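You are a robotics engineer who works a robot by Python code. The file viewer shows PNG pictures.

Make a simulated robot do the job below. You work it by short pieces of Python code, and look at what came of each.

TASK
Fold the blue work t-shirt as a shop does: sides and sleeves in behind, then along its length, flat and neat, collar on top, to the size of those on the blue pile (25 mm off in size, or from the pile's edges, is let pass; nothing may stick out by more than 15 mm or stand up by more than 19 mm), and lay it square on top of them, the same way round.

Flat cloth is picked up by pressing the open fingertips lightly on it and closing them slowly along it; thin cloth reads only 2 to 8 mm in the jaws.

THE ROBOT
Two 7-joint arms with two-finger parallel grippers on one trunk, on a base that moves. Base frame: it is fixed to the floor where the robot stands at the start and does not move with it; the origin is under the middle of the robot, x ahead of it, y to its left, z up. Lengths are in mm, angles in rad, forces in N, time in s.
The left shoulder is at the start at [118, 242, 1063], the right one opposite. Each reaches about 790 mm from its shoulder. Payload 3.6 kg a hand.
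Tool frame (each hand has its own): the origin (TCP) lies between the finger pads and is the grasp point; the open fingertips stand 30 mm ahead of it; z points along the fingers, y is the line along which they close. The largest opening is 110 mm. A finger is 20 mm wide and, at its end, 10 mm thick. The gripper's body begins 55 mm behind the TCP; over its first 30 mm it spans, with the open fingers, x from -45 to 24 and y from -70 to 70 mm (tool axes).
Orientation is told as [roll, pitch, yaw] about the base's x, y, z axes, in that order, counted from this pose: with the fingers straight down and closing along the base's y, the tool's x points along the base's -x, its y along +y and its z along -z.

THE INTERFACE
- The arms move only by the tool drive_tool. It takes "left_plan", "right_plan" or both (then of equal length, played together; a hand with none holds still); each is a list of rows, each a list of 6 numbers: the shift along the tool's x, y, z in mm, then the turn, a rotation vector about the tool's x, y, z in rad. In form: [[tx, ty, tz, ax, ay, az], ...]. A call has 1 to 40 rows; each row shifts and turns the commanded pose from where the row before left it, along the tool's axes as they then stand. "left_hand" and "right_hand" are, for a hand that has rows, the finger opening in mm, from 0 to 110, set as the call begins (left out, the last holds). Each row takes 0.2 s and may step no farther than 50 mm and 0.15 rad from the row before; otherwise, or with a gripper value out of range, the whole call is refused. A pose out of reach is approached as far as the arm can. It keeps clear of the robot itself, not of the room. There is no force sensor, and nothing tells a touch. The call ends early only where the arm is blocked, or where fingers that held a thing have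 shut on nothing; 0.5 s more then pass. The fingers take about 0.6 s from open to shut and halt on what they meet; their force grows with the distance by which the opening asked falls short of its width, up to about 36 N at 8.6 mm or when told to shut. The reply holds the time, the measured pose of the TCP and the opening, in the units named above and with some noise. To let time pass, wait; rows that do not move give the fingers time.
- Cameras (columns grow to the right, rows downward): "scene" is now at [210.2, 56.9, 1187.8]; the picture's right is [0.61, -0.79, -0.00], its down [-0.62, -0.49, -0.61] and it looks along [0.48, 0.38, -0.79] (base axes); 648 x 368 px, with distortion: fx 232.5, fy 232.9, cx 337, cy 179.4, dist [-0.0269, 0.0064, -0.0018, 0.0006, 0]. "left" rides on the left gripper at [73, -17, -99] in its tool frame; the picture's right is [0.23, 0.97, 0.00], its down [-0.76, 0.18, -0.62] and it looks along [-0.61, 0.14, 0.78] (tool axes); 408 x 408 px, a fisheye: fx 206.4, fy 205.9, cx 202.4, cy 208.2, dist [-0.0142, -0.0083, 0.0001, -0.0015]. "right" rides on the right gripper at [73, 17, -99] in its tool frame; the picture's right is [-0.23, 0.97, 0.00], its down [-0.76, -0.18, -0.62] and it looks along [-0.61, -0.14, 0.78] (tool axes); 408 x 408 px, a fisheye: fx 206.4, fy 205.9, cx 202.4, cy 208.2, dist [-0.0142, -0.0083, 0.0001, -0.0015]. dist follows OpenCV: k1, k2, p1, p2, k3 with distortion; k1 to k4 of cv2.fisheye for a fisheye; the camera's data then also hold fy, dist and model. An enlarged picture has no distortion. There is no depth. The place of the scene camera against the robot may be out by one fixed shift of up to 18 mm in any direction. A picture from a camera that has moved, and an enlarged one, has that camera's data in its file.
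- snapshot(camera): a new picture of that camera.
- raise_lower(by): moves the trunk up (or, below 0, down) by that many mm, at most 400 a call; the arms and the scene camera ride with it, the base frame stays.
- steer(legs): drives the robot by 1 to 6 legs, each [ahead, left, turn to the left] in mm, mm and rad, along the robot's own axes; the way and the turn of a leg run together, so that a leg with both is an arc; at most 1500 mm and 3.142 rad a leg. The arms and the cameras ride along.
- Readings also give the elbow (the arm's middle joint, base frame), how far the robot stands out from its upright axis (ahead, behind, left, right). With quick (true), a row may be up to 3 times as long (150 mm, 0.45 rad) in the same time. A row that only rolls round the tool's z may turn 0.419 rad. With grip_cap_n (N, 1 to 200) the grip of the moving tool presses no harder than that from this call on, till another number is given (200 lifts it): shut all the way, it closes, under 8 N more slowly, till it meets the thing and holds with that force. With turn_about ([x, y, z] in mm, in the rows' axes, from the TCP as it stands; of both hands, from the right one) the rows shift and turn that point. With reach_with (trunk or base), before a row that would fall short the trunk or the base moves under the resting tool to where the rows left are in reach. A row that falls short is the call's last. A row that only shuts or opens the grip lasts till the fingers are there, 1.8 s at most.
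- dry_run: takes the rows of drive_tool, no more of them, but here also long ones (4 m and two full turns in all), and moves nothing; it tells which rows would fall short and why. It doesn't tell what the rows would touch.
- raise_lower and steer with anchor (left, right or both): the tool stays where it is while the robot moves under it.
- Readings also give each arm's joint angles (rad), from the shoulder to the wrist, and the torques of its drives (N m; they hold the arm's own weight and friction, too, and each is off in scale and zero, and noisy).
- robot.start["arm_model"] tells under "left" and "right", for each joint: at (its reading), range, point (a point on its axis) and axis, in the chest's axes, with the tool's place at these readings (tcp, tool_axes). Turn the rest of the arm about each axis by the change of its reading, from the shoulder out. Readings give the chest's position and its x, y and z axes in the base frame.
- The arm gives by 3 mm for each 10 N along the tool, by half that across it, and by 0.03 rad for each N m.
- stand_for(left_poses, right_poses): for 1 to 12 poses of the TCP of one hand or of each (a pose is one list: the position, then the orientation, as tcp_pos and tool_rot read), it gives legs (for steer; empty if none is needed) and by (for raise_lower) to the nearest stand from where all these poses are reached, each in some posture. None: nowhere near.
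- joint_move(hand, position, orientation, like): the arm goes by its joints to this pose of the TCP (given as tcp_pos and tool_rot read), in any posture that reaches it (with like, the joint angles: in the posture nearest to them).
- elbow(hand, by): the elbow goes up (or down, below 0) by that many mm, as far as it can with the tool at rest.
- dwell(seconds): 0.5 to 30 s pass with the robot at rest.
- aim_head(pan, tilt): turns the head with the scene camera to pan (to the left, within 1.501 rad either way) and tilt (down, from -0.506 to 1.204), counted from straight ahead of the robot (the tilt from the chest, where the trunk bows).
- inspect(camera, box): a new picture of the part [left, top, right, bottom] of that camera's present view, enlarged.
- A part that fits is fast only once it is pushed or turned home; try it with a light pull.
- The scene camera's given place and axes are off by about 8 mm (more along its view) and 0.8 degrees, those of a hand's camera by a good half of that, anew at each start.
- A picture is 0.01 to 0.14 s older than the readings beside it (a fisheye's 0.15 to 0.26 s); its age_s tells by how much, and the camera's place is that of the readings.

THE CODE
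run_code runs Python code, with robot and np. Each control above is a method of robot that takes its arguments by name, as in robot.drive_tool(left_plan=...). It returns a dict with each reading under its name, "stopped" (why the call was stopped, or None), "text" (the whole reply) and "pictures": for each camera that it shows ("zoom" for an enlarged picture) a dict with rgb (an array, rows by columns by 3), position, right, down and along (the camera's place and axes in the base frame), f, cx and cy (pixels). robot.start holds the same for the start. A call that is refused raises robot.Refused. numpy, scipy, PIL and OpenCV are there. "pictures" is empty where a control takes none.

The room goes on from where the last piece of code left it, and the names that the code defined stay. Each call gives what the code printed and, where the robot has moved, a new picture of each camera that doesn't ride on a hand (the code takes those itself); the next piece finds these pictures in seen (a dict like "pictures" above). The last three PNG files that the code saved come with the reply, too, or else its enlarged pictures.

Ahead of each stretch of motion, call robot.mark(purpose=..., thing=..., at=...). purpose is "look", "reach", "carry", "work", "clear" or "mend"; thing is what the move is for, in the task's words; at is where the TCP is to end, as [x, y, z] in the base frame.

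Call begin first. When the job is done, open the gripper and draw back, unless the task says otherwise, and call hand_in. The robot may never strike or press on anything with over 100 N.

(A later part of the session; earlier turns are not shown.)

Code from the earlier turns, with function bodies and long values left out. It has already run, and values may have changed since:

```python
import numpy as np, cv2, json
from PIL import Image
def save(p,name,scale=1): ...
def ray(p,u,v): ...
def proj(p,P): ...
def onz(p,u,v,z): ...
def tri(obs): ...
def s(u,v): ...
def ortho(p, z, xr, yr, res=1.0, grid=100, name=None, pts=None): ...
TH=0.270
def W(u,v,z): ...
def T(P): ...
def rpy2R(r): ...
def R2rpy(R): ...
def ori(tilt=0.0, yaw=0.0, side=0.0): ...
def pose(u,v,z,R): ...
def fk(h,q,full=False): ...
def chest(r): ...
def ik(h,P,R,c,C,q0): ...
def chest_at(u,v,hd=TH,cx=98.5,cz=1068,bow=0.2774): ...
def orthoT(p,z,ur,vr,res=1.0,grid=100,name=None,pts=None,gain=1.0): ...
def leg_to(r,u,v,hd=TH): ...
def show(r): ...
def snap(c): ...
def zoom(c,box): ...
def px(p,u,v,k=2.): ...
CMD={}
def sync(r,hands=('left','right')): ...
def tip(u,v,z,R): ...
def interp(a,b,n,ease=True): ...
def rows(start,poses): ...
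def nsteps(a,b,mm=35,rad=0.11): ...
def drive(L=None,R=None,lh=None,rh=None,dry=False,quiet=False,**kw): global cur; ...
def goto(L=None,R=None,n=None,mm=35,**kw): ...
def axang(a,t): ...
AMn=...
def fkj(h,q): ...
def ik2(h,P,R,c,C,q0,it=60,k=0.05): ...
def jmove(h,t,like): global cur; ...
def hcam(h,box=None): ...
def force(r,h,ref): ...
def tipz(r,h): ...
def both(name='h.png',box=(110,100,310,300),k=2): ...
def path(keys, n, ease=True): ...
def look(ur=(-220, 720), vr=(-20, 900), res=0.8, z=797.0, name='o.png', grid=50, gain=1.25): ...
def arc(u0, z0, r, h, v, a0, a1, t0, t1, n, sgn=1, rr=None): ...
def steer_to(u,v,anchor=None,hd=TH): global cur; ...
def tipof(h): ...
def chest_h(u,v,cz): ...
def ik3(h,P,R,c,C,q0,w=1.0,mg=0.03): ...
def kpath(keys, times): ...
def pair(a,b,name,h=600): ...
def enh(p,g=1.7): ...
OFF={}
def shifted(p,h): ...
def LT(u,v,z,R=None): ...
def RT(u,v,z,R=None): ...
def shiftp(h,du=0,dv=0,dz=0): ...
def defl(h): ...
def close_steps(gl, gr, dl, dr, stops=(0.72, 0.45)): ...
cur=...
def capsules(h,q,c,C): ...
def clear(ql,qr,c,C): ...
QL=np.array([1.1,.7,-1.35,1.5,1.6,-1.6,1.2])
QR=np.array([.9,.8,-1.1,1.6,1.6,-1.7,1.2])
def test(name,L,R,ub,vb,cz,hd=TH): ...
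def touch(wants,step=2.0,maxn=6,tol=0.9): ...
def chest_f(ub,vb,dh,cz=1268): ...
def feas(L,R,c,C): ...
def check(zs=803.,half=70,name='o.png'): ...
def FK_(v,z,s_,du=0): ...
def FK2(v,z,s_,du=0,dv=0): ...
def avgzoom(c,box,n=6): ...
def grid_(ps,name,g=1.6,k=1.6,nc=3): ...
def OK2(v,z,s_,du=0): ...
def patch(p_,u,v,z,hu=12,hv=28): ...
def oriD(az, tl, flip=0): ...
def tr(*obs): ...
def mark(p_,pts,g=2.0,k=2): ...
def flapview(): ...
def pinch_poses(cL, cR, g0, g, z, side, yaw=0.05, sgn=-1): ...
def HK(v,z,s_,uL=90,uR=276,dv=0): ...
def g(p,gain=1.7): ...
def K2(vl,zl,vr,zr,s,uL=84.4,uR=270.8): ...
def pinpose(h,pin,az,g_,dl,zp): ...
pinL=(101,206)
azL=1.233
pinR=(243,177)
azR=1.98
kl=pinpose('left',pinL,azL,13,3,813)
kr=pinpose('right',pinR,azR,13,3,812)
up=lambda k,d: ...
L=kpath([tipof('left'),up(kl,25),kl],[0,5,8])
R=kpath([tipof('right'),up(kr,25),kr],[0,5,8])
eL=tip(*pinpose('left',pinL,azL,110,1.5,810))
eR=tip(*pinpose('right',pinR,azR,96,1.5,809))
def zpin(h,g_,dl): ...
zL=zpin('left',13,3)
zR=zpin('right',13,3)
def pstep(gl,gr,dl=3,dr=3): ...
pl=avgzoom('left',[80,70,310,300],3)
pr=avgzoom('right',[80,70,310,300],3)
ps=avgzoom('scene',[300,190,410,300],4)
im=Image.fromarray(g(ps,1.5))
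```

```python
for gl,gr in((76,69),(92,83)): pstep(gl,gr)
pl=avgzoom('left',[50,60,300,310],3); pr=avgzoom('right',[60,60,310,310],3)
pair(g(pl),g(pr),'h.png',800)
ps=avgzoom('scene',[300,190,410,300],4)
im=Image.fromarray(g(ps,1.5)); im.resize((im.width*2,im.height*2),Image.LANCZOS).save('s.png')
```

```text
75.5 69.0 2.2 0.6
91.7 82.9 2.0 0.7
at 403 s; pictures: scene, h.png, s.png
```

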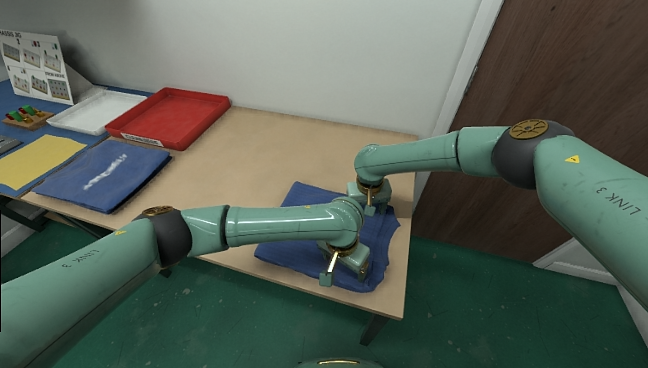

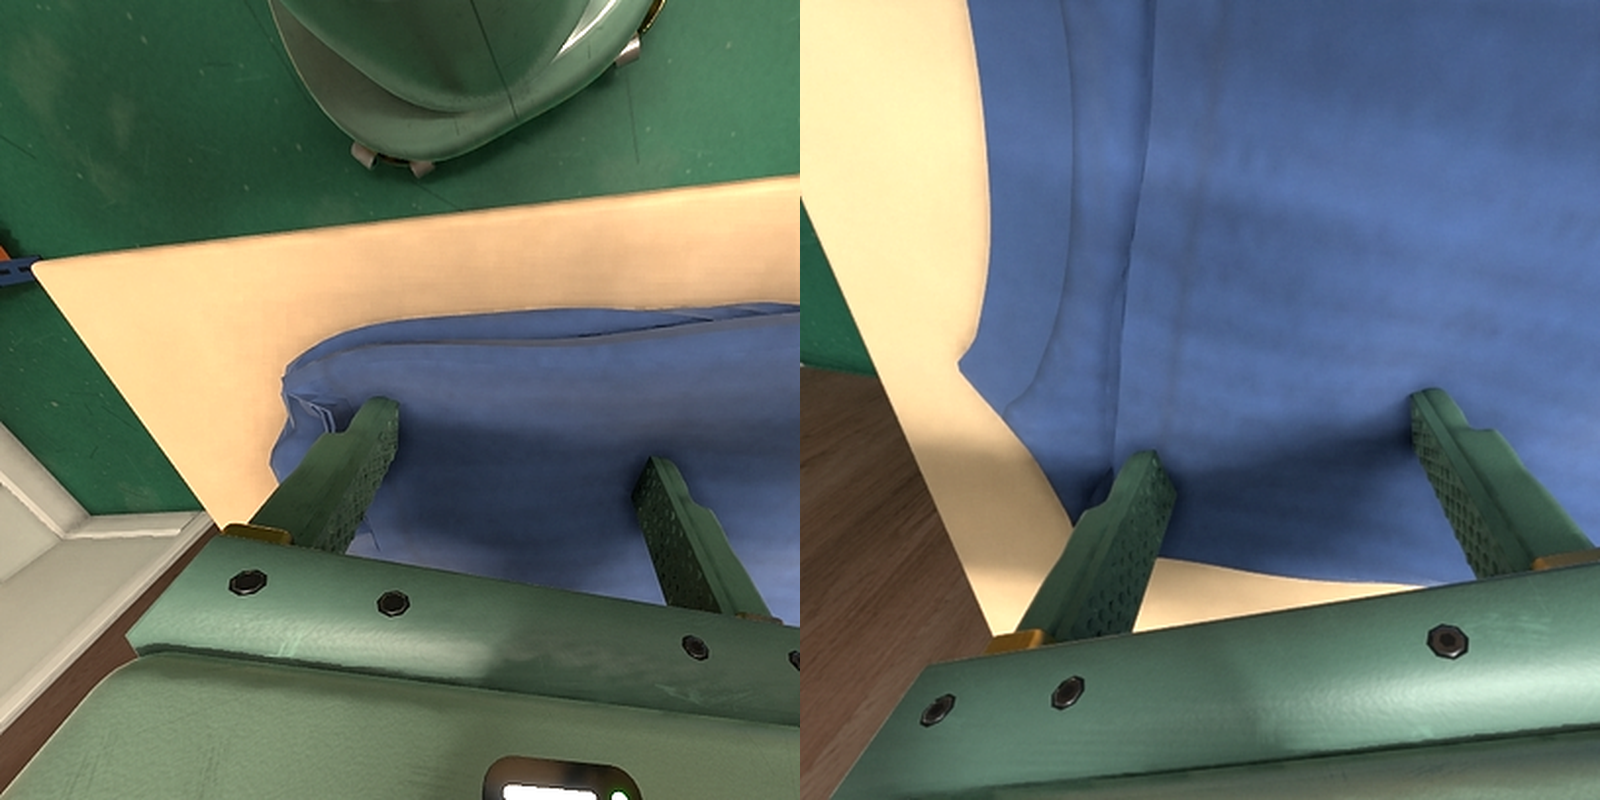

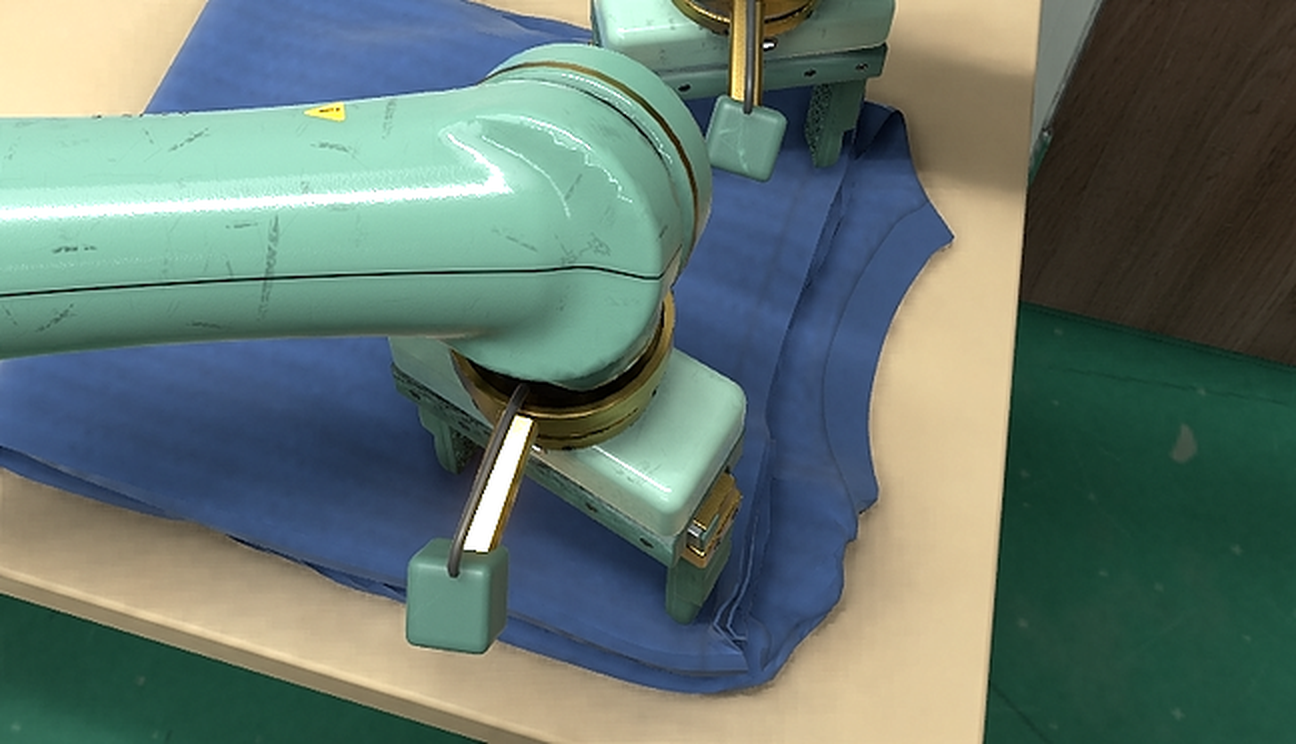

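```python
import time
t0=time.time()
print(QL,QR)
def fmap(L,R,cz,dhs=(-0.3,-0.15,0,0.15,0.28),ub=-273,vbs=range(-300,201,50)):
    for dh in dhs:
        print(' dh',dh,''.join('#' if feas(L,R,*chest_f(ub,vb,dh,cz)) else '.' for vb in vbs))
for s_ in(1.0,1.25):
  for cz in(1268,1170):
    print('lean',s_,'cz',cz,'vb -300..200')
    fmap(*HK(-5,803,s_,62,295),cz)
print(time.time()-t0)
```

```text
[ 1.1   0.7  -1.35  1.5   1.6  -1.6   1.2 ] [ 0.9  0.8 -1.1  1.6  1.6 -1.7  1.2]
lean 1.0 cz 1268 vb -300..200
 dh -0.3 ...........
 dh -0.15 ...........
 dh 0 ...........
 dh 0.15 ...........
 dh 0.28 ...........
lean 1.0 cz 1170 vb -300..200
 dh -0.3 ...........
 dh -0.15 ....##.....
 dh 0 ..###......
 dh 0.15 .###.......
 dh 0.28 ###........
lean 1.25 cz 1268 vb -300..200
 dh -0.3 ...........
 dh -0.15 ...........
 dh 0 ...........
 dh 0.15 ...........
 dh 0.28 ...........
lean 1.25 cz 1170 vb -300..200
 dh -0.3 ...........
 dh -0.15 ...........
 dh 0 ...........
 dh 0.15 .##........
 dh 0.28 ##.........
2.275186061859131
at 403 s; pictures: none, as the robot has not moved
```

```python
print([k for k in cur.keys()]); print(cur['text'])
for s_ in(1.0,1.25,1.45):
  for cz in(1120,1068):
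    print('lean',s_,'cz',cz,'vb -300..200')
    fmap(*HK(-5,803,s_,62,295),cz)
```

```text
['stopped', 'text', 'time_s', 'left_tcp_pos', 'left_tool_rot', 'left_finger_gap', 'left_joint angles', 'left_joint torques', 'left_elbow', 'right_tcp_pos', 'right_tool_rot', 'right_finger_gap', 'right_joint angles', 'right_joint torques', 'right_elbow', "left joints allow a turn about the tool's z of", "right joints allow a turn about the tool's z of", 'trunk travel left (down, up)', 'robot x, y, heading', 'stands out', 'chest position', 'chest axes', 'head pan, tilt', 'pictures']
time_s: 396.4
left_tcp_pos: [404.6, 148.1, 841.2]
left_tool_rot: [-0.021, -0.007, -0.065]
left_finger_gap: 91.7
left_joint angles: [1.019, 0.194, -1.593, 1.604, 1.477, -1.728, 1.37]
left_joint torques: [7.47, -3.32, 5.99, 2.85, 0.39, 0.45, 0.0]
left_elbow: [208.8, 361.0, 1080.8]
right_tcp_pos: [576.1, 162.0, 836.4]
right_tool_rot: [-0.028, 0.002, 0.677]
right_finger_gap: 82.9
right_joint angles: [1.464, 0.147, -2.145, 1.107, 1.96, -1.138, 1.178]
right_joint torques: [17.96, 0.39, 3.49, -0.89, -0.27, -0.08, 0.11]
right_elbow: [535.0, -67.9, 1191.8]
left joints allow a turn about the tool's z of: [4.363, -1.571]
right joints allow a turn about the tool's z of: [1.92, -4.189]
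trunk travel left (down, up): [-383.0, 381.0]
robot x, y, heading: [95.3, -27.7, 0.547]
stands out: [570.0, 310.0, 330.0, 340.0]
chest position: [121.8, -13.0, 1268.5]
chest axes: [[0.8496, 0.5207, -0.0843], [-0.5226, 0.8526, 0.0], [0.0719, 0.044, 0.9964]]
head pan, tilt: [0.002, 0.848]
lean 1.0 cz 1120 vb -300..200
 dh -0.3 ....##.....
 dh -0.15 ..###......
 dh 0 .####......
 dh 0.15 ####.......
 dh 0.28 ###........
lean 1.0 cz 1068 vb -300..200
 dh -0.3 ...##......
 dh -0.15 ..##.......
 dh 0 ####.......
 dh 0.15 ###........
 dh 0.28 ###........
lean 1.25 cz 1120 vb -300..200
 dh -0.3 ...........
 dh -0.15 ...........
 dh 0 ...........
 dh 0.15 .#.........
 dh 0.28 ##.........
lean 1.25 cz 1068 vb -300..200
 dh -0.3 ...........
 dh -0.15 ...........
 dh 0 .#.........
 dh 0.15 ##.........
 dh 0.28 #..........
lean 1.45 cz 1120 vb -300..200
 dh -0.3 ...........
 dh -0.15 ...........
 dh 0 ...........
 dh 0.15 ...........
 dh 0.28 ...........
lean 1.45 cz 1068 vb -300..200
 dh -0.3 ...........
 dh -0.15 ...........
 dh 0 ...........
 dh 0.15 ...........
 dh 0.28 ...........
at 403 s; pictures: none, as the robot has not moved
```

```python
fl=hcam('left'); fr=hcam('right'); pair(g(fl,1.5),g(fr,1.5),'f.png',816)
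a=orthoT(fl,0.,(-900,900),(-1500,300),2.5,grid=200,gain=1.6)
S=snap('scene'); b=orthoT(S,0.,(-900,900),(-1500,300),2.5,grid=200,gain=1.6)
pair(a,b,'o.png',720)
```

```text
at 408 s; pictures: f.png, o.png
```

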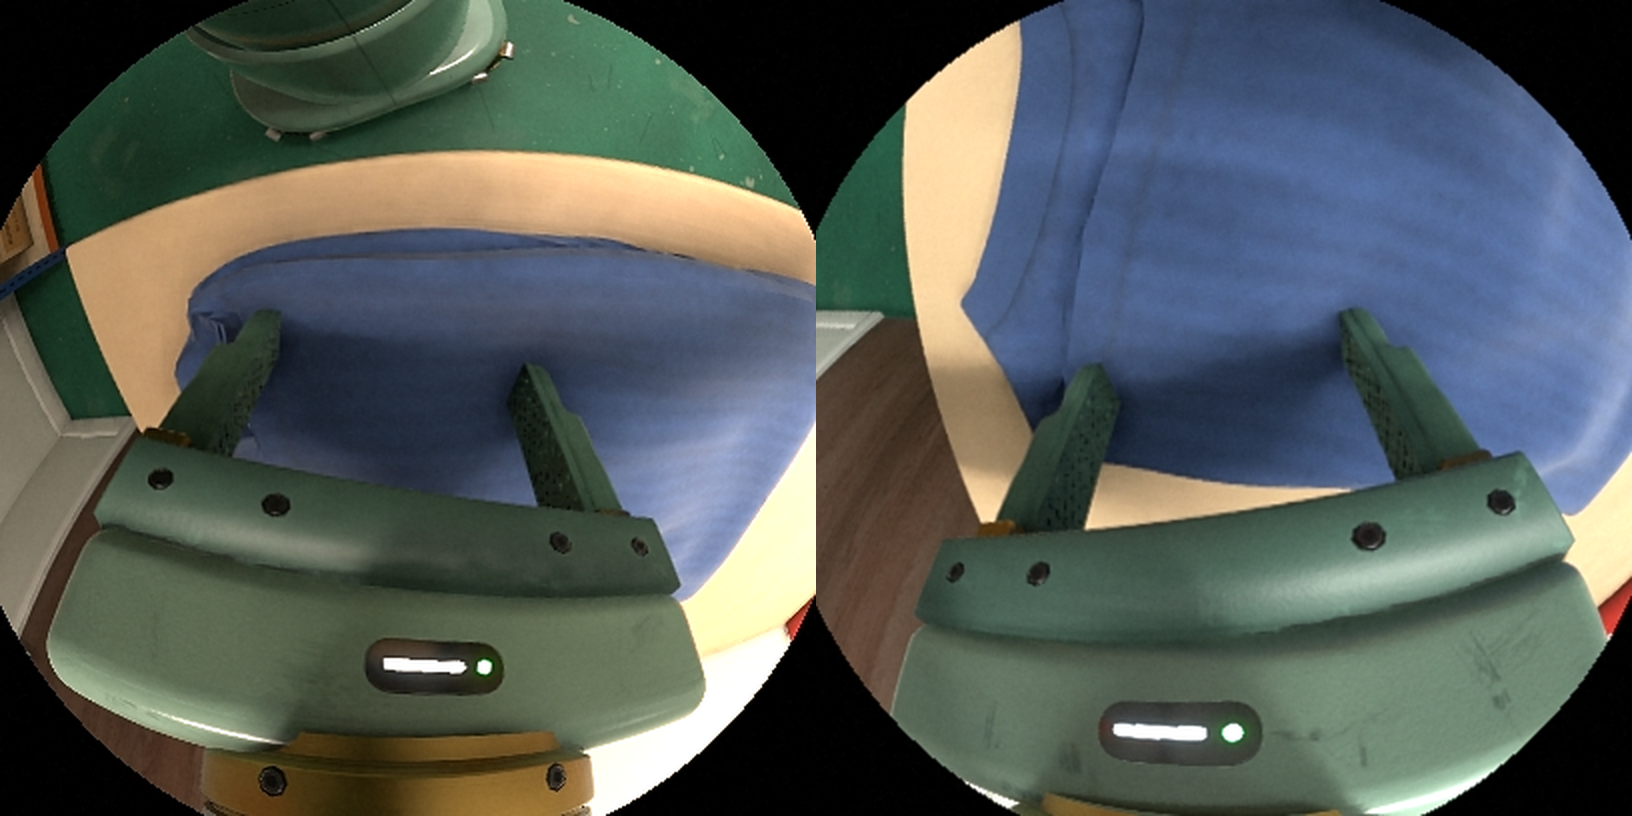

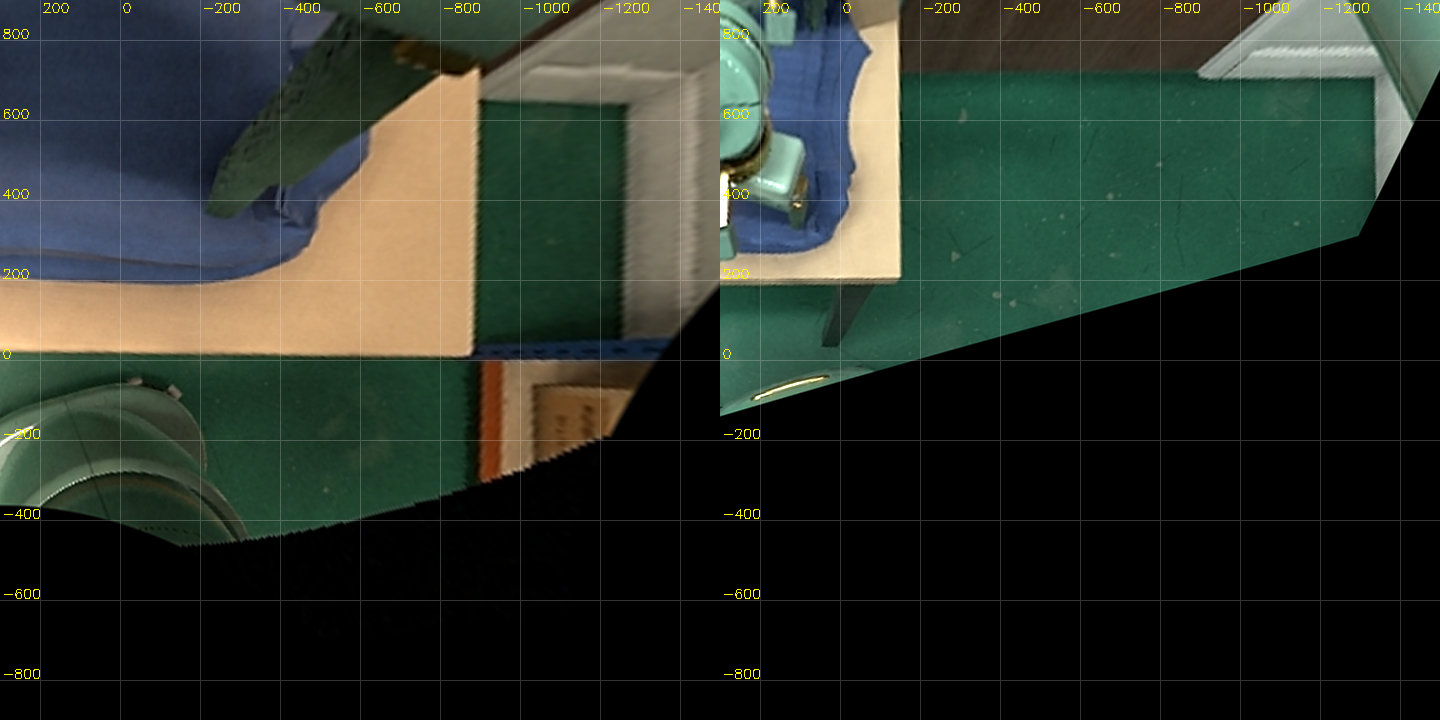

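```python
drive([tip(*pinpose('left',pinL,azL,106,3,zL))],None,lh=106,quiet=True)
print(cur['left_finger_gap'],round(defl('left'),1),round(defl('right'),1))
zL-=0.5; zR-=1.5
drive(interp(CMD['left'],tip(*pinpose('left',pinL,azL,106,20,zL)),2),interp(CMD['right'],tip(*pinpose('right',pinR,azR,83,18,zR)),2),quiet=True)
print(round(defl('left'),1),round(defl('right'),1))
fl=hcam('left'); fr=hcam('right')
a=orthoT(shifted(fl,'left'),800.,(-10,170),(-30,170),0.25,grid=20,gain=1.6)
b=orthoT(shifted(fr,'right'),800.,(150,330),(-30,170),0.25,grid=20,gain=1.6)
pair(a,b,'h.png',720)
Z=look(ur=(-20,380),vr=(-40,480),res=0.5,z=805.,name='o.png',grid=50)
```

```text
105.8 1.9 0.6
1.9 1.2
at 416 s; pictures: scene, h.png, o.png
```

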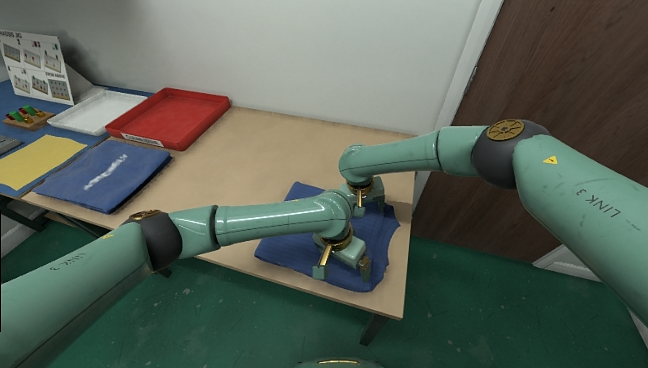

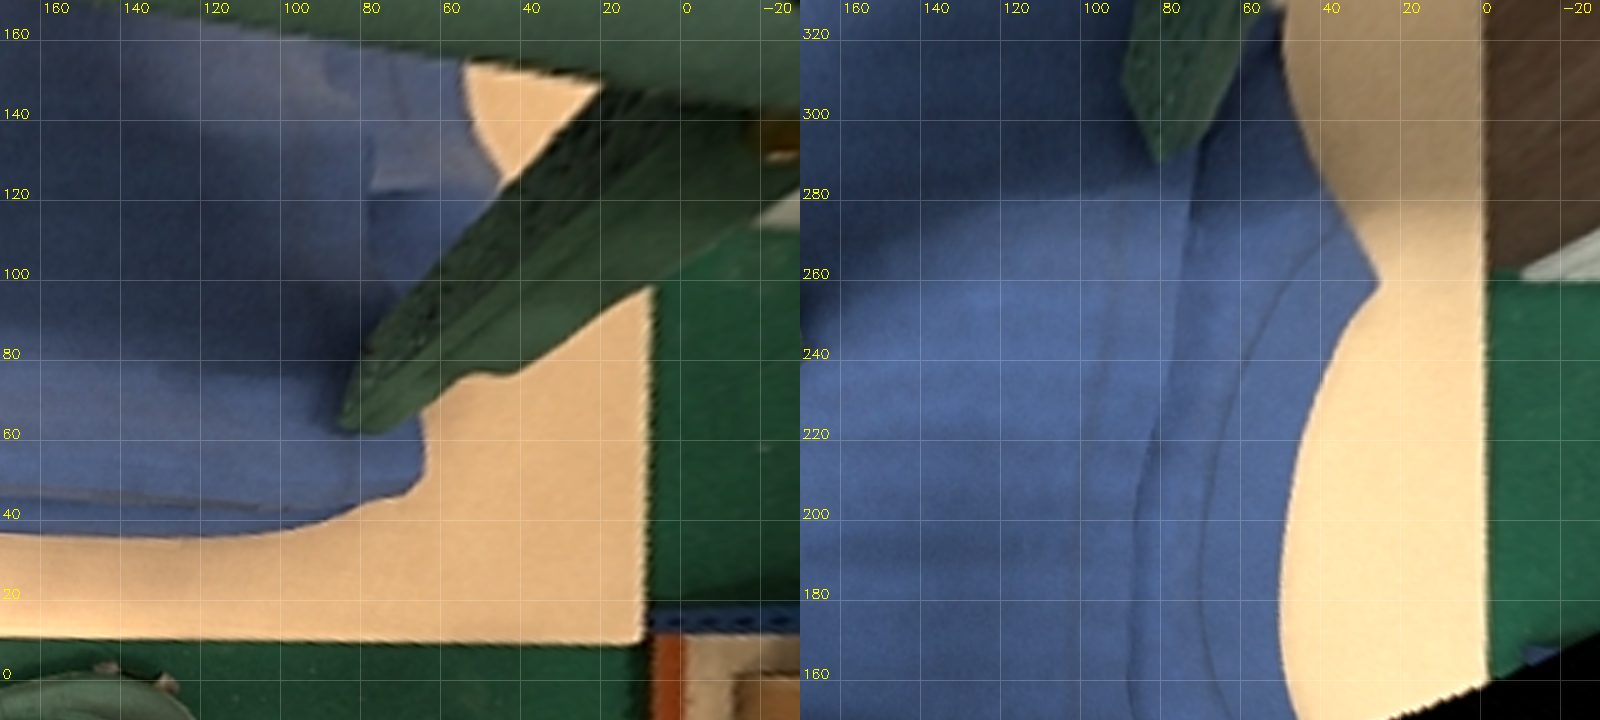

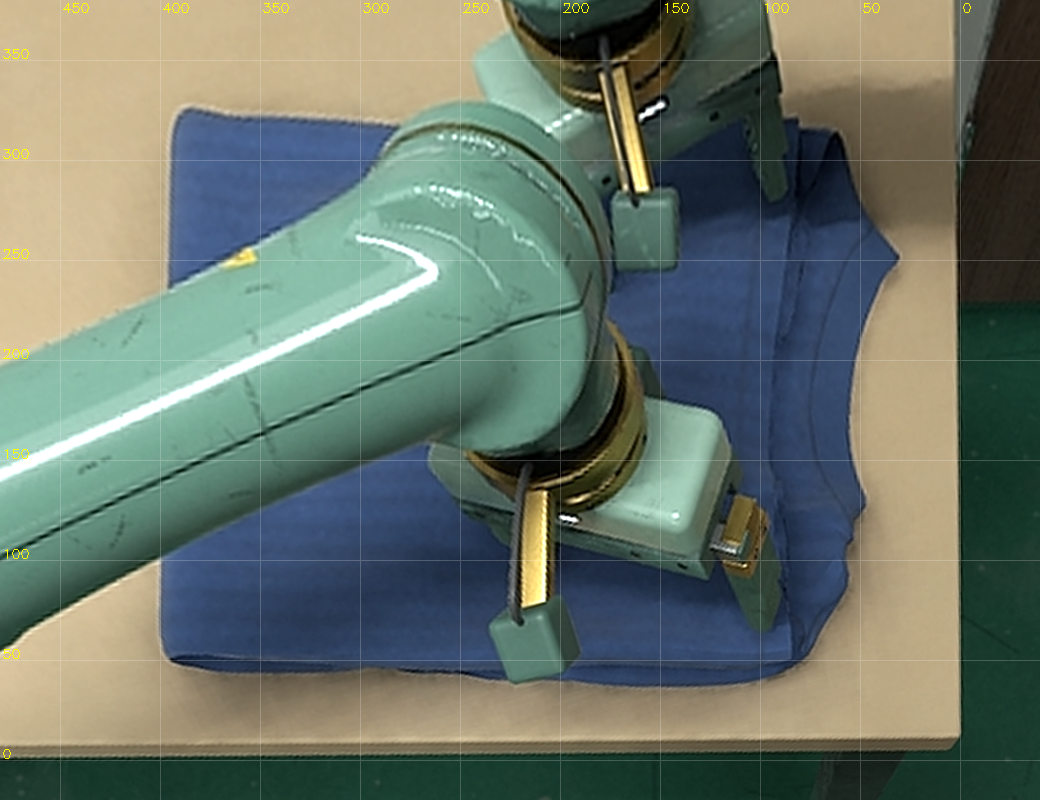

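```python
eL=shiftp('left',0,-105,-0.4); eR=shiftp('right',0,-101,-1.0)
drive(interp(CMD['left'],eL,6),interp(CMD['right'],eR,6),dry=True)
robot.mark(purpose='work',thing='folded blue work t-shirt, slid to overhang the table end',at=[float(x) for x in eL[0]])
p0L=shiftp('left',0,0,-0.4); p0R=shiftp('right',0,0,-1.0)
drive([p0L]+interp(p0L,shiftp('left',0,-62,-0.4),6),[p0R]+interp(p0R,shiftp('right',0,-60,-1.0),6))
print(round(defl('left'),1),round(defl('right'),1))
Z=look(ur=(-20,380),vr=(-100,420),res=0.5,z=805.,name='o.png',grid=50)
```

```text
every row is in reach
t 418.5 stop None base [-273.2   72.8] 0.277 chest [-244.3   80.2 1269.5] bow 0.083
  left tcp [ 71.1  96.4 848.8] tip [ 69.7  91.9 819.2] rot [-0.16  -0.005 -0.336] gap 105.8 q [ 0.99  0.07 -1.55  1.5   1.51 -1.65  1.31] tq [7.22, -4.22, 5.98, 3.21, 0.29, 0.59, -0.04]
  right tcp [238.4  73.8 843. ] tip [240.6  68.8 813.5] rot [-0.183 -0.002  0.407] gap 82.9 q [ 1.51  0.23 -2.2   1.28  1.84 -1.24  1.36] tq [16.02, 1.22, 2.75, -0.52, -0.23, -0.33, 0.06]
1.7 2.1
at 419 s; pictures: scene, o.png
```

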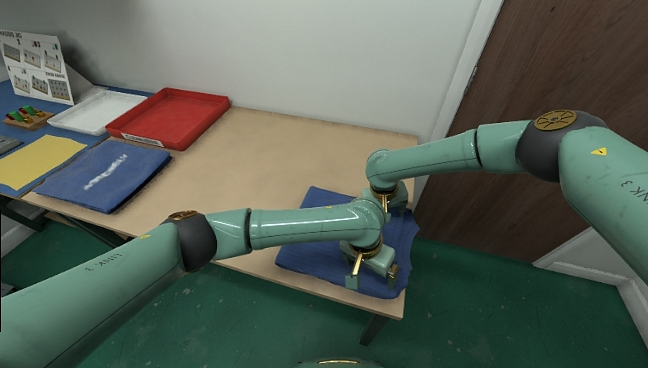

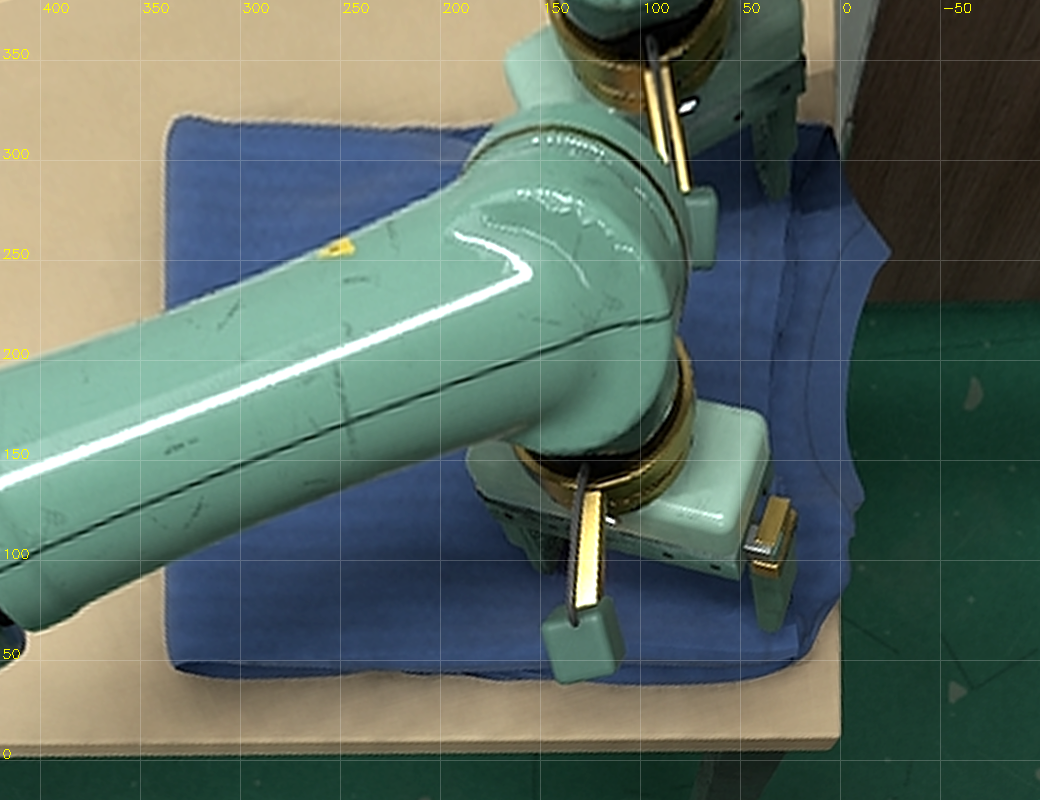

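```python
drive(interp(CMD['left'],shiftp('left',0,-43,0),5),interp(CMD['right'],shiftp('right',0,-43,0),5))
print(round(defl('left'),1),round(defl('right'),1))
Z=look(ur=(-20,380),vr=(-120,400),res=0.5,z=805.,name='o.png',grid=50)
fl=hcam('left',[40,60,300,320]); fr=hcam('right',[40,60,300,320]); pair(g(fl,1.6),g(fr,1.6),'h.png',800)
```

```text
t 420.6 stop None base [-273.2   72.8] 0.277 chest [-244.2   80.4 1269.6] bow 0.083
  left tcp [ 70.7  53.  849.1] tip [ 69.3  48.4 819.5] rot [-0.16  -0.005 -0.336] gap 105.8 q [ 0.98 -0.06 -1.57  1.4   1.5  -1.65  1.34] tq [7.09, -5.66, 5.88, 3.07, 0.26, 0.57, -0.06]
  right tcp [238.7  30.4 843.2] tip [240.9  25.4 813.7] rot [-0.185  0.     0.407] gap 82.9 q [ 1.5   0.38 -2.16  1.4   1.75 -1.26  1.37] tq [15.44, 1.04, 3.42, -0.57, -0.26, -0.27, 0.06]
2.0 2.3
at 424 s; pictures: scene, o.png, h.png
```

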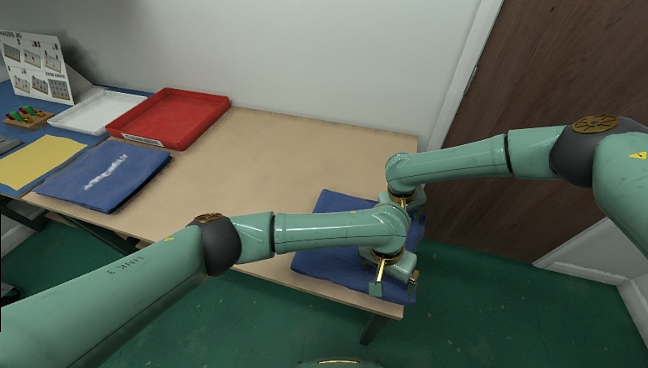

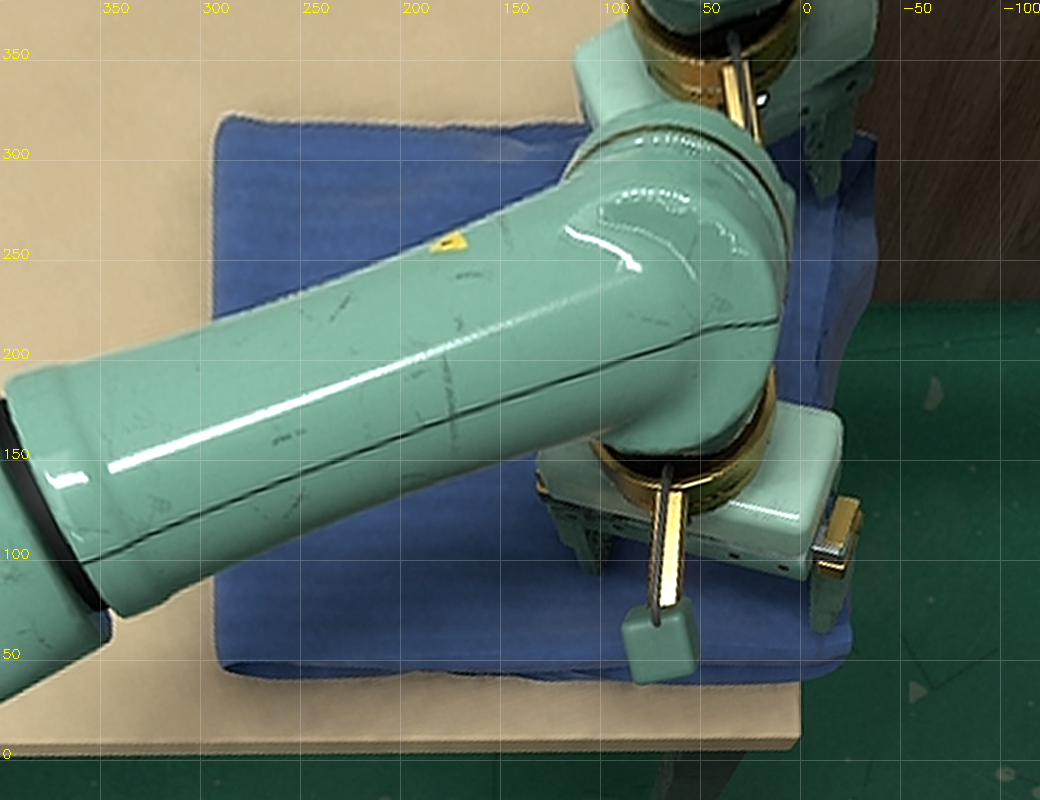

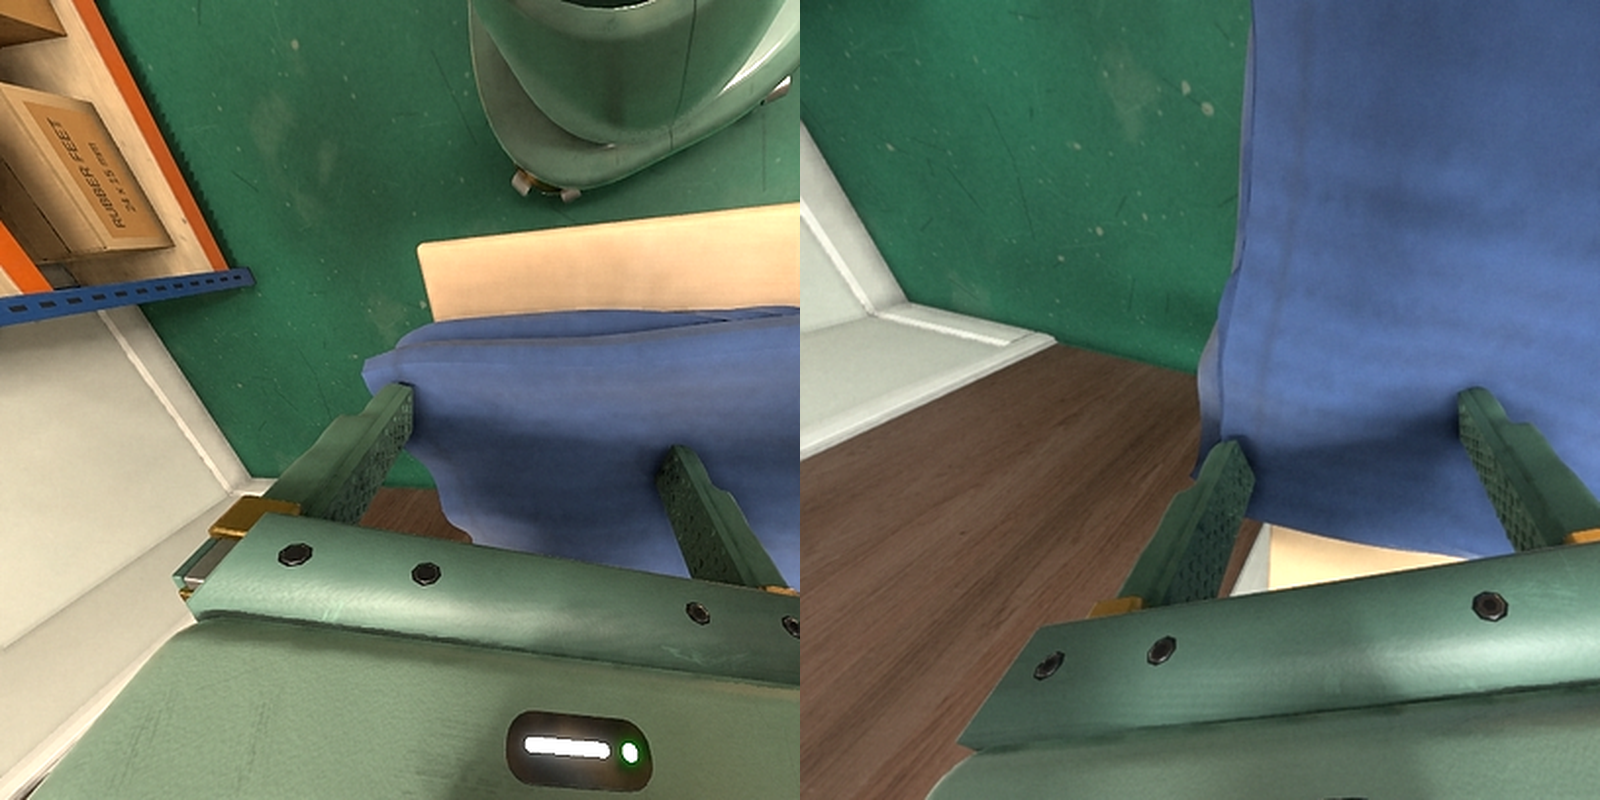

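```python
fl=hcam('left'); orthoT(fl,0.,(-1100,900),(-1500,300),2.5,grid=200,gain=1.6,name='o.png')
def dists(L,R,c,C):
    o=[]
    for h,t in(('left',L),('right',R)):
        P,Rm=tip(*t); w=P-190*Rm[:,2]; o.append(round(float(np.linalg.norm(w-(c+C@AMn[h]['pt'][1])))))
    return o
for (vb,dh,cz) in[(-110,0,1150),(-140,0,1150),(-140,0,1110),(-110,-0.1,1130),(-180,0.15,1150),(-220,0.28,1150),(-170,0.1,1130)]:
    print('---')
    for nm,(v,z,s_) in dict(pre=(-45,775,1.0),grip=(-4,803,1.0),grip2=(-4,803,1.1),up=(10,950,0.5),up2=(20,1050,0.3)).items():
        L_,R_=HK(v,z,s_,62,293); print(dists(L_,R_,*chest_f(-273,vb,dh,cz)),end=' '); test(nm,L_,R_,-273,vb,cz,TH+dh)
```

```text
---
[494, 534] pre base(-273,-110,1150,0.0) L e0 m0.03 q4 1.4 | R e0 m0.57 q4 1.2 | clear 34
[451, 532] grip base(-273,-110,1150,0.0) L e0 m0.07 q4 1.6 | R e0 m0.52 q4 1.2 | clear 50
[468, 537] grip2 base(-273,-110,1150,0.0) L e0 m0.03 q4 1.6 | R e0 m0.50 q4 1.1 | clear 38
[322, 520] up base(-273,-110,1150,0.0) L e0 m0.30 q4 2.2 | R e0 m0.44 q4 1.3 | clear 73
[312, 557] up2 base(-273,-110,1150,0.0) L e0 m0.09 q4 2.3 | R e0 m0.26 q4 1.0 | clear 73
---
[473, 541] pre base(-273,-140,1150,0.0) L e0 m0.06 q4 1.5 | R e0 m0.51 q4 1.1 | clear 41
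[430, 541] grip base(-273,-140,1150,0.0) L e0 m0.14 q4 1.7 | R e0 m0.45 q4 1.1 | clear 56
[448, 546] grip2 base(-273,-140,1150,0.0) L e0 m0.08 q4 1.7 | R e0 m0.43 q4 1.1 | clear 45
[302, 535] up base(-273,-140,1150,0.0) L e0 m0.22 q4 2.3 | R e0 m0.34 q4 1.2 | clear 73
[297, 574] up2 base(-273,-140,1150,0.0) L e0 m0.10 q4 2.3 | R e0 m0.14 q4 0.8 | clear 73
---
[446, 512] pre base(-273,-140,1110,0.0) L e0 m0.03 q4 1.7 | R e0 m0.58 q4 1.3 | clear 57
[403, 514] grip base(-273,-140,1110,0.0) L e0 m0.11 q4 1.9 | R e0 m0.51 q4 1.3 | clear 70
[420, 517] grip2 base(-273,-140,1110,0.0) L e0 m0.05 q4 1.8 | R e0 m0.50 q4 1.3 | clear 61
[294, 524] up base(-273,-140,1110,0.0) L e0 m0.20 q4 2.3 | R e0 m0.37 q4 1.2 | clear 73
[305, 573] up2 base(-273,-140,1110,0.0) L e14 m0.03 q4 2.3 | R e0 m0.15 q4 0.8 | clear 75
---
[462, 542] pre base(-273,-110,1130,-0.1) L e0 m0.06 q4 1.6 | R e0 m0.47 q4 1.1 | clear 31
[418, 542] grip base(-273,-110,1130,-0.1) L e0 m0.14 q4 1.8 | R e0 m0.40 q4 1.1 | clear 47
[435, 546] grip2 base(-273,-110,1130,-0.1) L e0 m0.08 q4 1.7 | R e0 m0.39 q4 1.1 | clear 36
[293, 539] up base(-273,-110,1130,-0.1) L e0 m0.19 q4 2.3 | R e0 m0.28 q4 1.1 | clear 73
[293, 581] up2 base(-273,-110,1130,-0.1) L e6 m0.03 q4 2.3 | R e0 m0.06 q4 0.7 | clear 74
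---
[473, 519] pre base(-273,-180,1150,0.2) L e0 m0.03 q4 1.5 | R e0 m0.63 q4 1.3 | clear 64
[434, 522] grip base(-273,-180,1150,0.2) L e0 m0.12 q4 1.7 | R e0 m0.57 q4 1.2 | clear 73
[450, 526] grip2 base(-273,-180,1150,0.2) L e0 m0.05 q4 1.7 | R e0 m0.55 q4 1.2 | clear 67
[315, 519] up base(-273,-180,1150,0.2) L e0 m0.28 q4 2.2 | R e0 m0.47 q4 1.3 | clear 73
[315, 561] up2 base(-273,-180,1150,0.2) L e0 m0.16 q4 2.2 | R e0 m0.28 q4 0.9 | clear 73
---
[472, 505] pre base(-273,-220,1150,0.3) L e0 m0.03 q4 1.5 | R e0 m0.72 q4 1.4 | clear 73
[436, 509] grip base(-273,-220,1150,0.3) L e0 m0.12 q4 1.7 | R e0 m0.65 q4 1.3 | clear 73
[452, 513] grip2 base(-273,-220,1150,0.3) L e0 m0.05 q4 1.6 | R e0 m0.63 q4 1.3 | clear 73
[329, 510] up base(-273,-220,1150,0.3) L e0 m0.33 q4 2.2 | R e0 m0.55 q4 1.3 | clear 73
[334, 555] up2 base(-273,-220,1150,0.3) L e0 m0.21 q4 2.2 | R e0 m0.37 q4 1.0 | clear 73
---
[457, 512] pre base(-273,-170,1130,0.1) L e0 m0.03 q4 1.6 | R e0 m0.62 q4 1.3 | clear 64
[416, 515] grip base(-273,-170,1130,0.1) L e0 m0.12 q4 1.8 | R e0 m0.55 q4 1.3 | clear 73
[433, 519] grip2 base(-273,-170,1130,0.1) L e0 m0.05 q4 1.7 | R e0 m0.54 q4 1.3 | clear 68
[304, 520] up base(-273,-170,1130,0.1) L e0 m0.23 q4 2.3 | R e0 m0.43 q4 1.3 | clear 73
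[310, 566] up2 base(-273,-170,1130,0.1) L e0 m0.05 q4 2.3 | R e0 m0.22 q4 0.9 | clear 73
at 427 s; pictures: o.png
```

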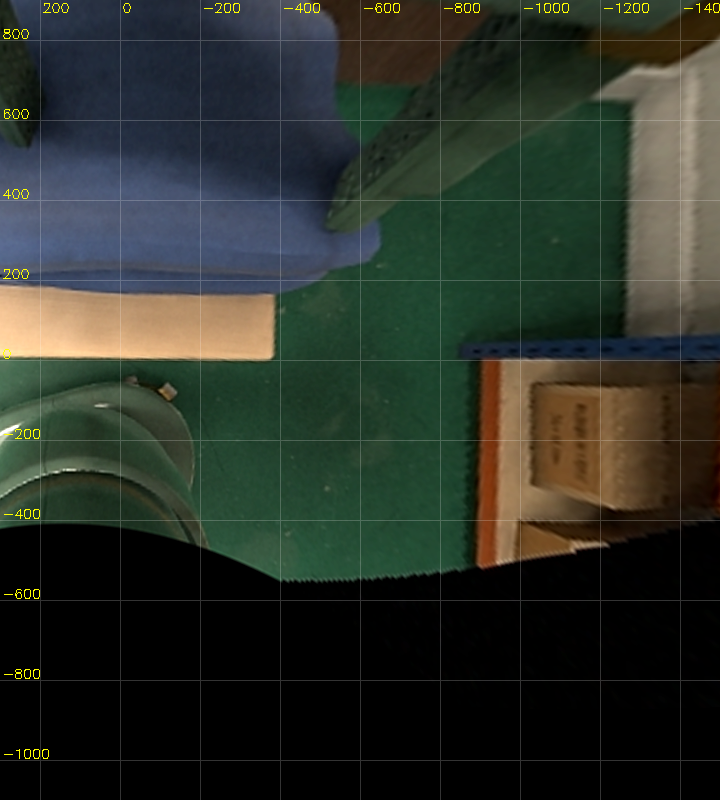

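```python
for (ub,vb,dh,cz) in[(-273,-220,0.277,1200),(-273,-260,0.277,1170),(-273,-260,0.277,1210),(-273,-300,0.277,1180),(-300,-250,0.277,1170),(-273,-240,0.277,1268)]:
    print('---')
    for nm,(v,z,s_) in dict(pre=(-45,775,1.0),grip=(-4,803,1.0),grip2=(-4,803,1.15),up=(10,950,0.55),up2=(20,1100,0.45),up3=(20,1190,0.45)).items():
        L_,R_=HK(v,z,s_,62,293); print(dists(L_,R_,*chest_f(ub,vb,dh,cz)),end=' '); test(nm,L_,R_,ub,vb,cz,TH+dh)
```

```text
---
[508, 547] pre base(-273,-220,1200,0.3) L e0 m0.08 q4 1.3 | R e0 m0.60 q4 1.1 | clear 66
[472, 548] grip base(-273,-220,1200,0.3) L e0 m0.17 q4 1.5 | R e0 m0.55 q4 1.1 | clear 73
[497, 557] grip2 base(-273,-220,1200,0.3) L e0 m0.06 q4 1.4 | R e0 m0.50 q4 1.0 | clear 62
[350, 524] up base(-273,-220,1200,0.3) L e0 m0.41 q4 2.1 | R e0 m0.52 q4 1.2 | clear 73
[351, 548] up2 base(-273,-220,1200,0.3) L e0 m0.21 q4 2.1 | R e0 m0.43 q4 1.1 | clear 73
[387, 571] up3 base(-273,-220,1200,0.3) L e12 m0.03 q4 2.0 | R e0 m0.34 q4 0.8 | clear 77
---
[466, 538] pre base(-273,-260,1170,0.3) L e0 m0.15 q4 1.6 | R e0 m0.58 q4 1.1 | clear 73
[432, 544] grip base(-273,-260,1170,0.3) L e0 m0.16 q4 1.7 | R e0 m0.51 q4 1.1 | clear 73
[455, 550] grip2 base(-273,-260,1170,0.3) L e0 m0.07 q4 1.6 | R e0 m0.47 q4 1.0 | clear 73
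[325, 538] up base(-273,-260,1170,0.3) L e0 m0.31 q4 2.2 | R e0 m0.42 q4 1.1 | clear 73
[343, 572] up2 base(-273,-260,1170,0.3) L e0 m0.14 q4 2.1 | R e0 m0.27 q4 0.8 | clear 73
[387, 599] up3 base(-273,-260,1170,0.3) L e19 m0.03 q4 2.0 | R e0 m0.09 q4 0.4 | clear 78
---
[497, 571] pre base(-273,-260,1210,0.3) L e0 m0.20 q4 1.4 | R e0 m0.47 q4 0.9 | clear 69
[463, 575] grip base(-273,-260,1210,0.3) L e0 m0.19 q4 1.6 | R e0 m0.40 q4 0.8 | clear 73
[488, 582] grip2 base(-273,-260,1210,0.3) L e0 m0.09 q4 1.5 | R e0 m0.35 q4 0.7 | clear 66
[342, 554] up base(-273,-260,1210,0.3) L e0 m0.38 q4 2.1 | R e0 m0.38 q4 1.0 | clear 73
[341, 576] up2 base(-273,-260,1210,0.3) L e0 m0.29 q4 2.1 | R e0 m0.25 q4 0.8 | clear 73
[376, 597] up3 base(-273,-260,1210,0.3) L e0 m0.02 q4 2.0 | R e0 m0.12 q4 0.5 | clear 73
---
[457, 565] pre base(-273,-300,1180,0.3) L e0 m0.18 q4 1.6 | R e0 m0.44 q4 0.9 | clear 73
[425, 573] grip base(-273,-300,1180,0.3) L e0 m0.15 q4 1.8 | R e0 m0.36 q4 0.8 | clear 73
[448, 578] grip2 base(-273,-300,1180,0.3) L e0 m0.06 q4 1.7 | R e0 m0.33 q4 0.8 | clear 73
[319, 569] up base(-273,-300,1180,0.3) L e0 m0.29 q4 2.2 | R e0 m0.26 q4 0.9 | clear 73
[337, 601] up2 base(-273,-300,1180,0.3) L e0 m0.22 q4 2.2 | R e0 m0.03 q4 0.4 | clear 73
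[379, 625] up3 base(-273,-300,1180,0.3) L e4 m0.03 q4 2.0 | R e16 m0.03 q4 0.3 | clear 65
---
[489, 554] pre base(-300,-250,1170,0.3) L e0 m0.14 q4 1.4 | R e0 m0.55 q4 1.0 | clear 67
[456, 559] grip base(-300,-250,1170,0.3) L e0 m0.20 q4 1.6 | R e0 m0.48 q4 1.0 | clear 73
[478, 565] grip2 base(-300,-250,1170,0.3) L e0 m0.10 q4 1.5 | R e0 m0.44 q4 0.9 | clear 64
[353, 552] up base(-300,-250,1170,0.3) L e0 m0.43 q4 2.1 | R e0 m0.41 q4 1.0 | clear 73
[370, 585] up2 base(-300,-250,1170,0.3) L e0 m0.16 q4 2.0 | R e0 m0.24 q4 0.7 | clear 73
[411, 611] up3 base(-300,-250,1170,0.3) L e17 m0.03 q4 1.9 | R e6 m0.05 q4 0.2 | clear 75
---
[554, 613] pre base(-273,-240,1268,0.3) L e0 m0.20 q4 1.0 | R e8 m0.16 q4 0.2 | clear 66
[519, 613] grip base(-273,-240,1268,0.3) L e0 m0.29 q4 1.3 | R e8 m0.16 q4 0.2 | clear 66
[545, 623] grip2 base(-273,-240,1268,0.3) L e0 m0.19 q4 1.1 | R e16 m0.16 q4 0.2 | clear 60
[379, 570] up base(-273,-240,1268,0.3) L e0 m0.48 q4 2.0 | R e0 m0.37 q4 0.9 | clear 73
[351, 574] up2 base(-273,-240,1268,0.3) L e0 m0.42 q4 2.1 | R e0 m0.30 q4 0.8 | clear 73
[371, 586] up3 base(-273,-240,1268,0.3) L e0 m0.20 q4 2.0 | R e0 m0.24 q4 0.7 | clear 73
at 427 s; pictures: none, as the robot has not moved
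```

```python
for (v,z,s_) in[(0,885,0.3),(0,885,0.4),(0,900,0.45),(-20,900,0.4),(20,900,0.5)]:
    L_,R_=HK(v,z,s_,62,293); print(v,z,s_)
    for vb in(73,-240):
        print(dists(L_,R_,*chest_f(-273,vb,0.277,1268)),end=' '); test('w',L_,R_,-273,vb,1268,TH+0.277)
```

```text
0 885 0.3
[537, 470] w base(-273,73,1268,0.3) L e20 m0.03 q4 1.3 | R e0 m0.96 q4 1.5 | clear 82
[387, 606] w base(-273,-240,1268,0.3) L e0 m0.57 q4 1.9 | R e2 m0.05 q4 0.2 | clear 71
0 885 0.4
[554, 470] w base(-273,73,1268,0.3) L e35 m0.03 q4 1.3 | R e0 m0.96 q4 1.5 | clear 90
[394, 595] w base(-273,-240,1268,0.3) L e0 m0.60 q4 1.9 | R e0 m0.21 q4 0.5 | clear 73
0 900 0.45
[558, 465] w base(-273,73,1268,0.3) L e43 m0.03 q4 1.3 | R e0 m0.94 q4 1.6 | clear 94
[392, 586] w base(-273,-240,1268,0.3) L e0 m0.59 q4 1.9 | R e0 m0.29 q4 0.7 | clear 73
-20 900 0.4
[564, 463] w base(-273,73,1268,0.3) L e50 m0.03 q4 1.4 | R e0 m0.92 q4 1.6 | clear 98
[392, 578] w base(-273,-240,1268,0.3) L e0 m0.59 q4 1.9 | R e0 m0.34 q4 0.8 | clear 73
20 900 0.5
[552, 468] w base(-273,73,1268,0.3) L e36 m0.03 q4 1.3 | R e0 m0.95 q4 1.6 | clear 90
[391, 593] w base(-273,-240,1268,0.3) L e0 m0.57 q4 1.9 | R e0 m0.22 q4 0.5 | clear 73
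at 427 s; pictures: none, as the robot has not moved
```

```python
k0=(tipof('left'),tipof('right'))
kL=LT(64,40,880,ori(0,0,-0.05)); kR=RT(290,30,880,ori(0,0,-0.05))
L=kpath([k0[0],up(k0[0],18),kL],[0,2,7]); R=kpath([k0[1],up(k0[1],18),kR],[0,2,7])
a=drive(L,R,dry=True)
if 'every row is in reach' in a['text']:
    robot.mark(purpose='reach',thing='overhanging collar end of the folded blue work t-shirt',at=[float(x) for x in tip(*LT(62,-45,775,ori(0,0,1.0)))[0]])
    drive(L,R)
    Z=look(ur=(-20,380),vr=(-120,400),res=0.5,z=805.,name='o.png',grid=50)
    print(dists(kL,kR,*chest_f(-273,-70,0.277,1268))); test('w',kL,kR,-273,-70,1268,TH+0.277)
    fl=hcam('left',[60,60,340,320]); fr=hcam('right',[60,60,340,320]); pair(g(fl,1.6),g(fr,1.6),'h.png',800)
```

```text
every row is in reach
t 430.6 stop None base [-273.2   72.8] 0.277 chest [-243.5   79.8 1269.9] bow 0.084
  left tcp [ 52.3  46.6 912. ] tip [ 52.4  45.2 882. ] rot [-0.047 -0.002  0.001] gap 105.8 q [ 1.13 -0.09 -1.62  1.59  1.65 -1.86  2.  ] tq [8.77, -6.25, 8.17, 2.52, 0.11, 0.06, -0.06]
  right tcp [267.9  27.5 908. ] tip [267.8  26.1 878. ] rot [-0.049  0.005  0.   ] gap 82.9 q [ 1.61  0.48 -2.08  1.41  1.96 -1.28  1.57] tq [18.99, 0.77, 4.89, 0.24, -0.02, 0.1, 0.07]
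[399, 563]
w base(-273,-70,1268,0.3) L e0 m0.62 q4 1.9 | R e0 m0.47 q4 0.9 | clear 69
at 431 s; pictures: scene, o.png, h.png
```

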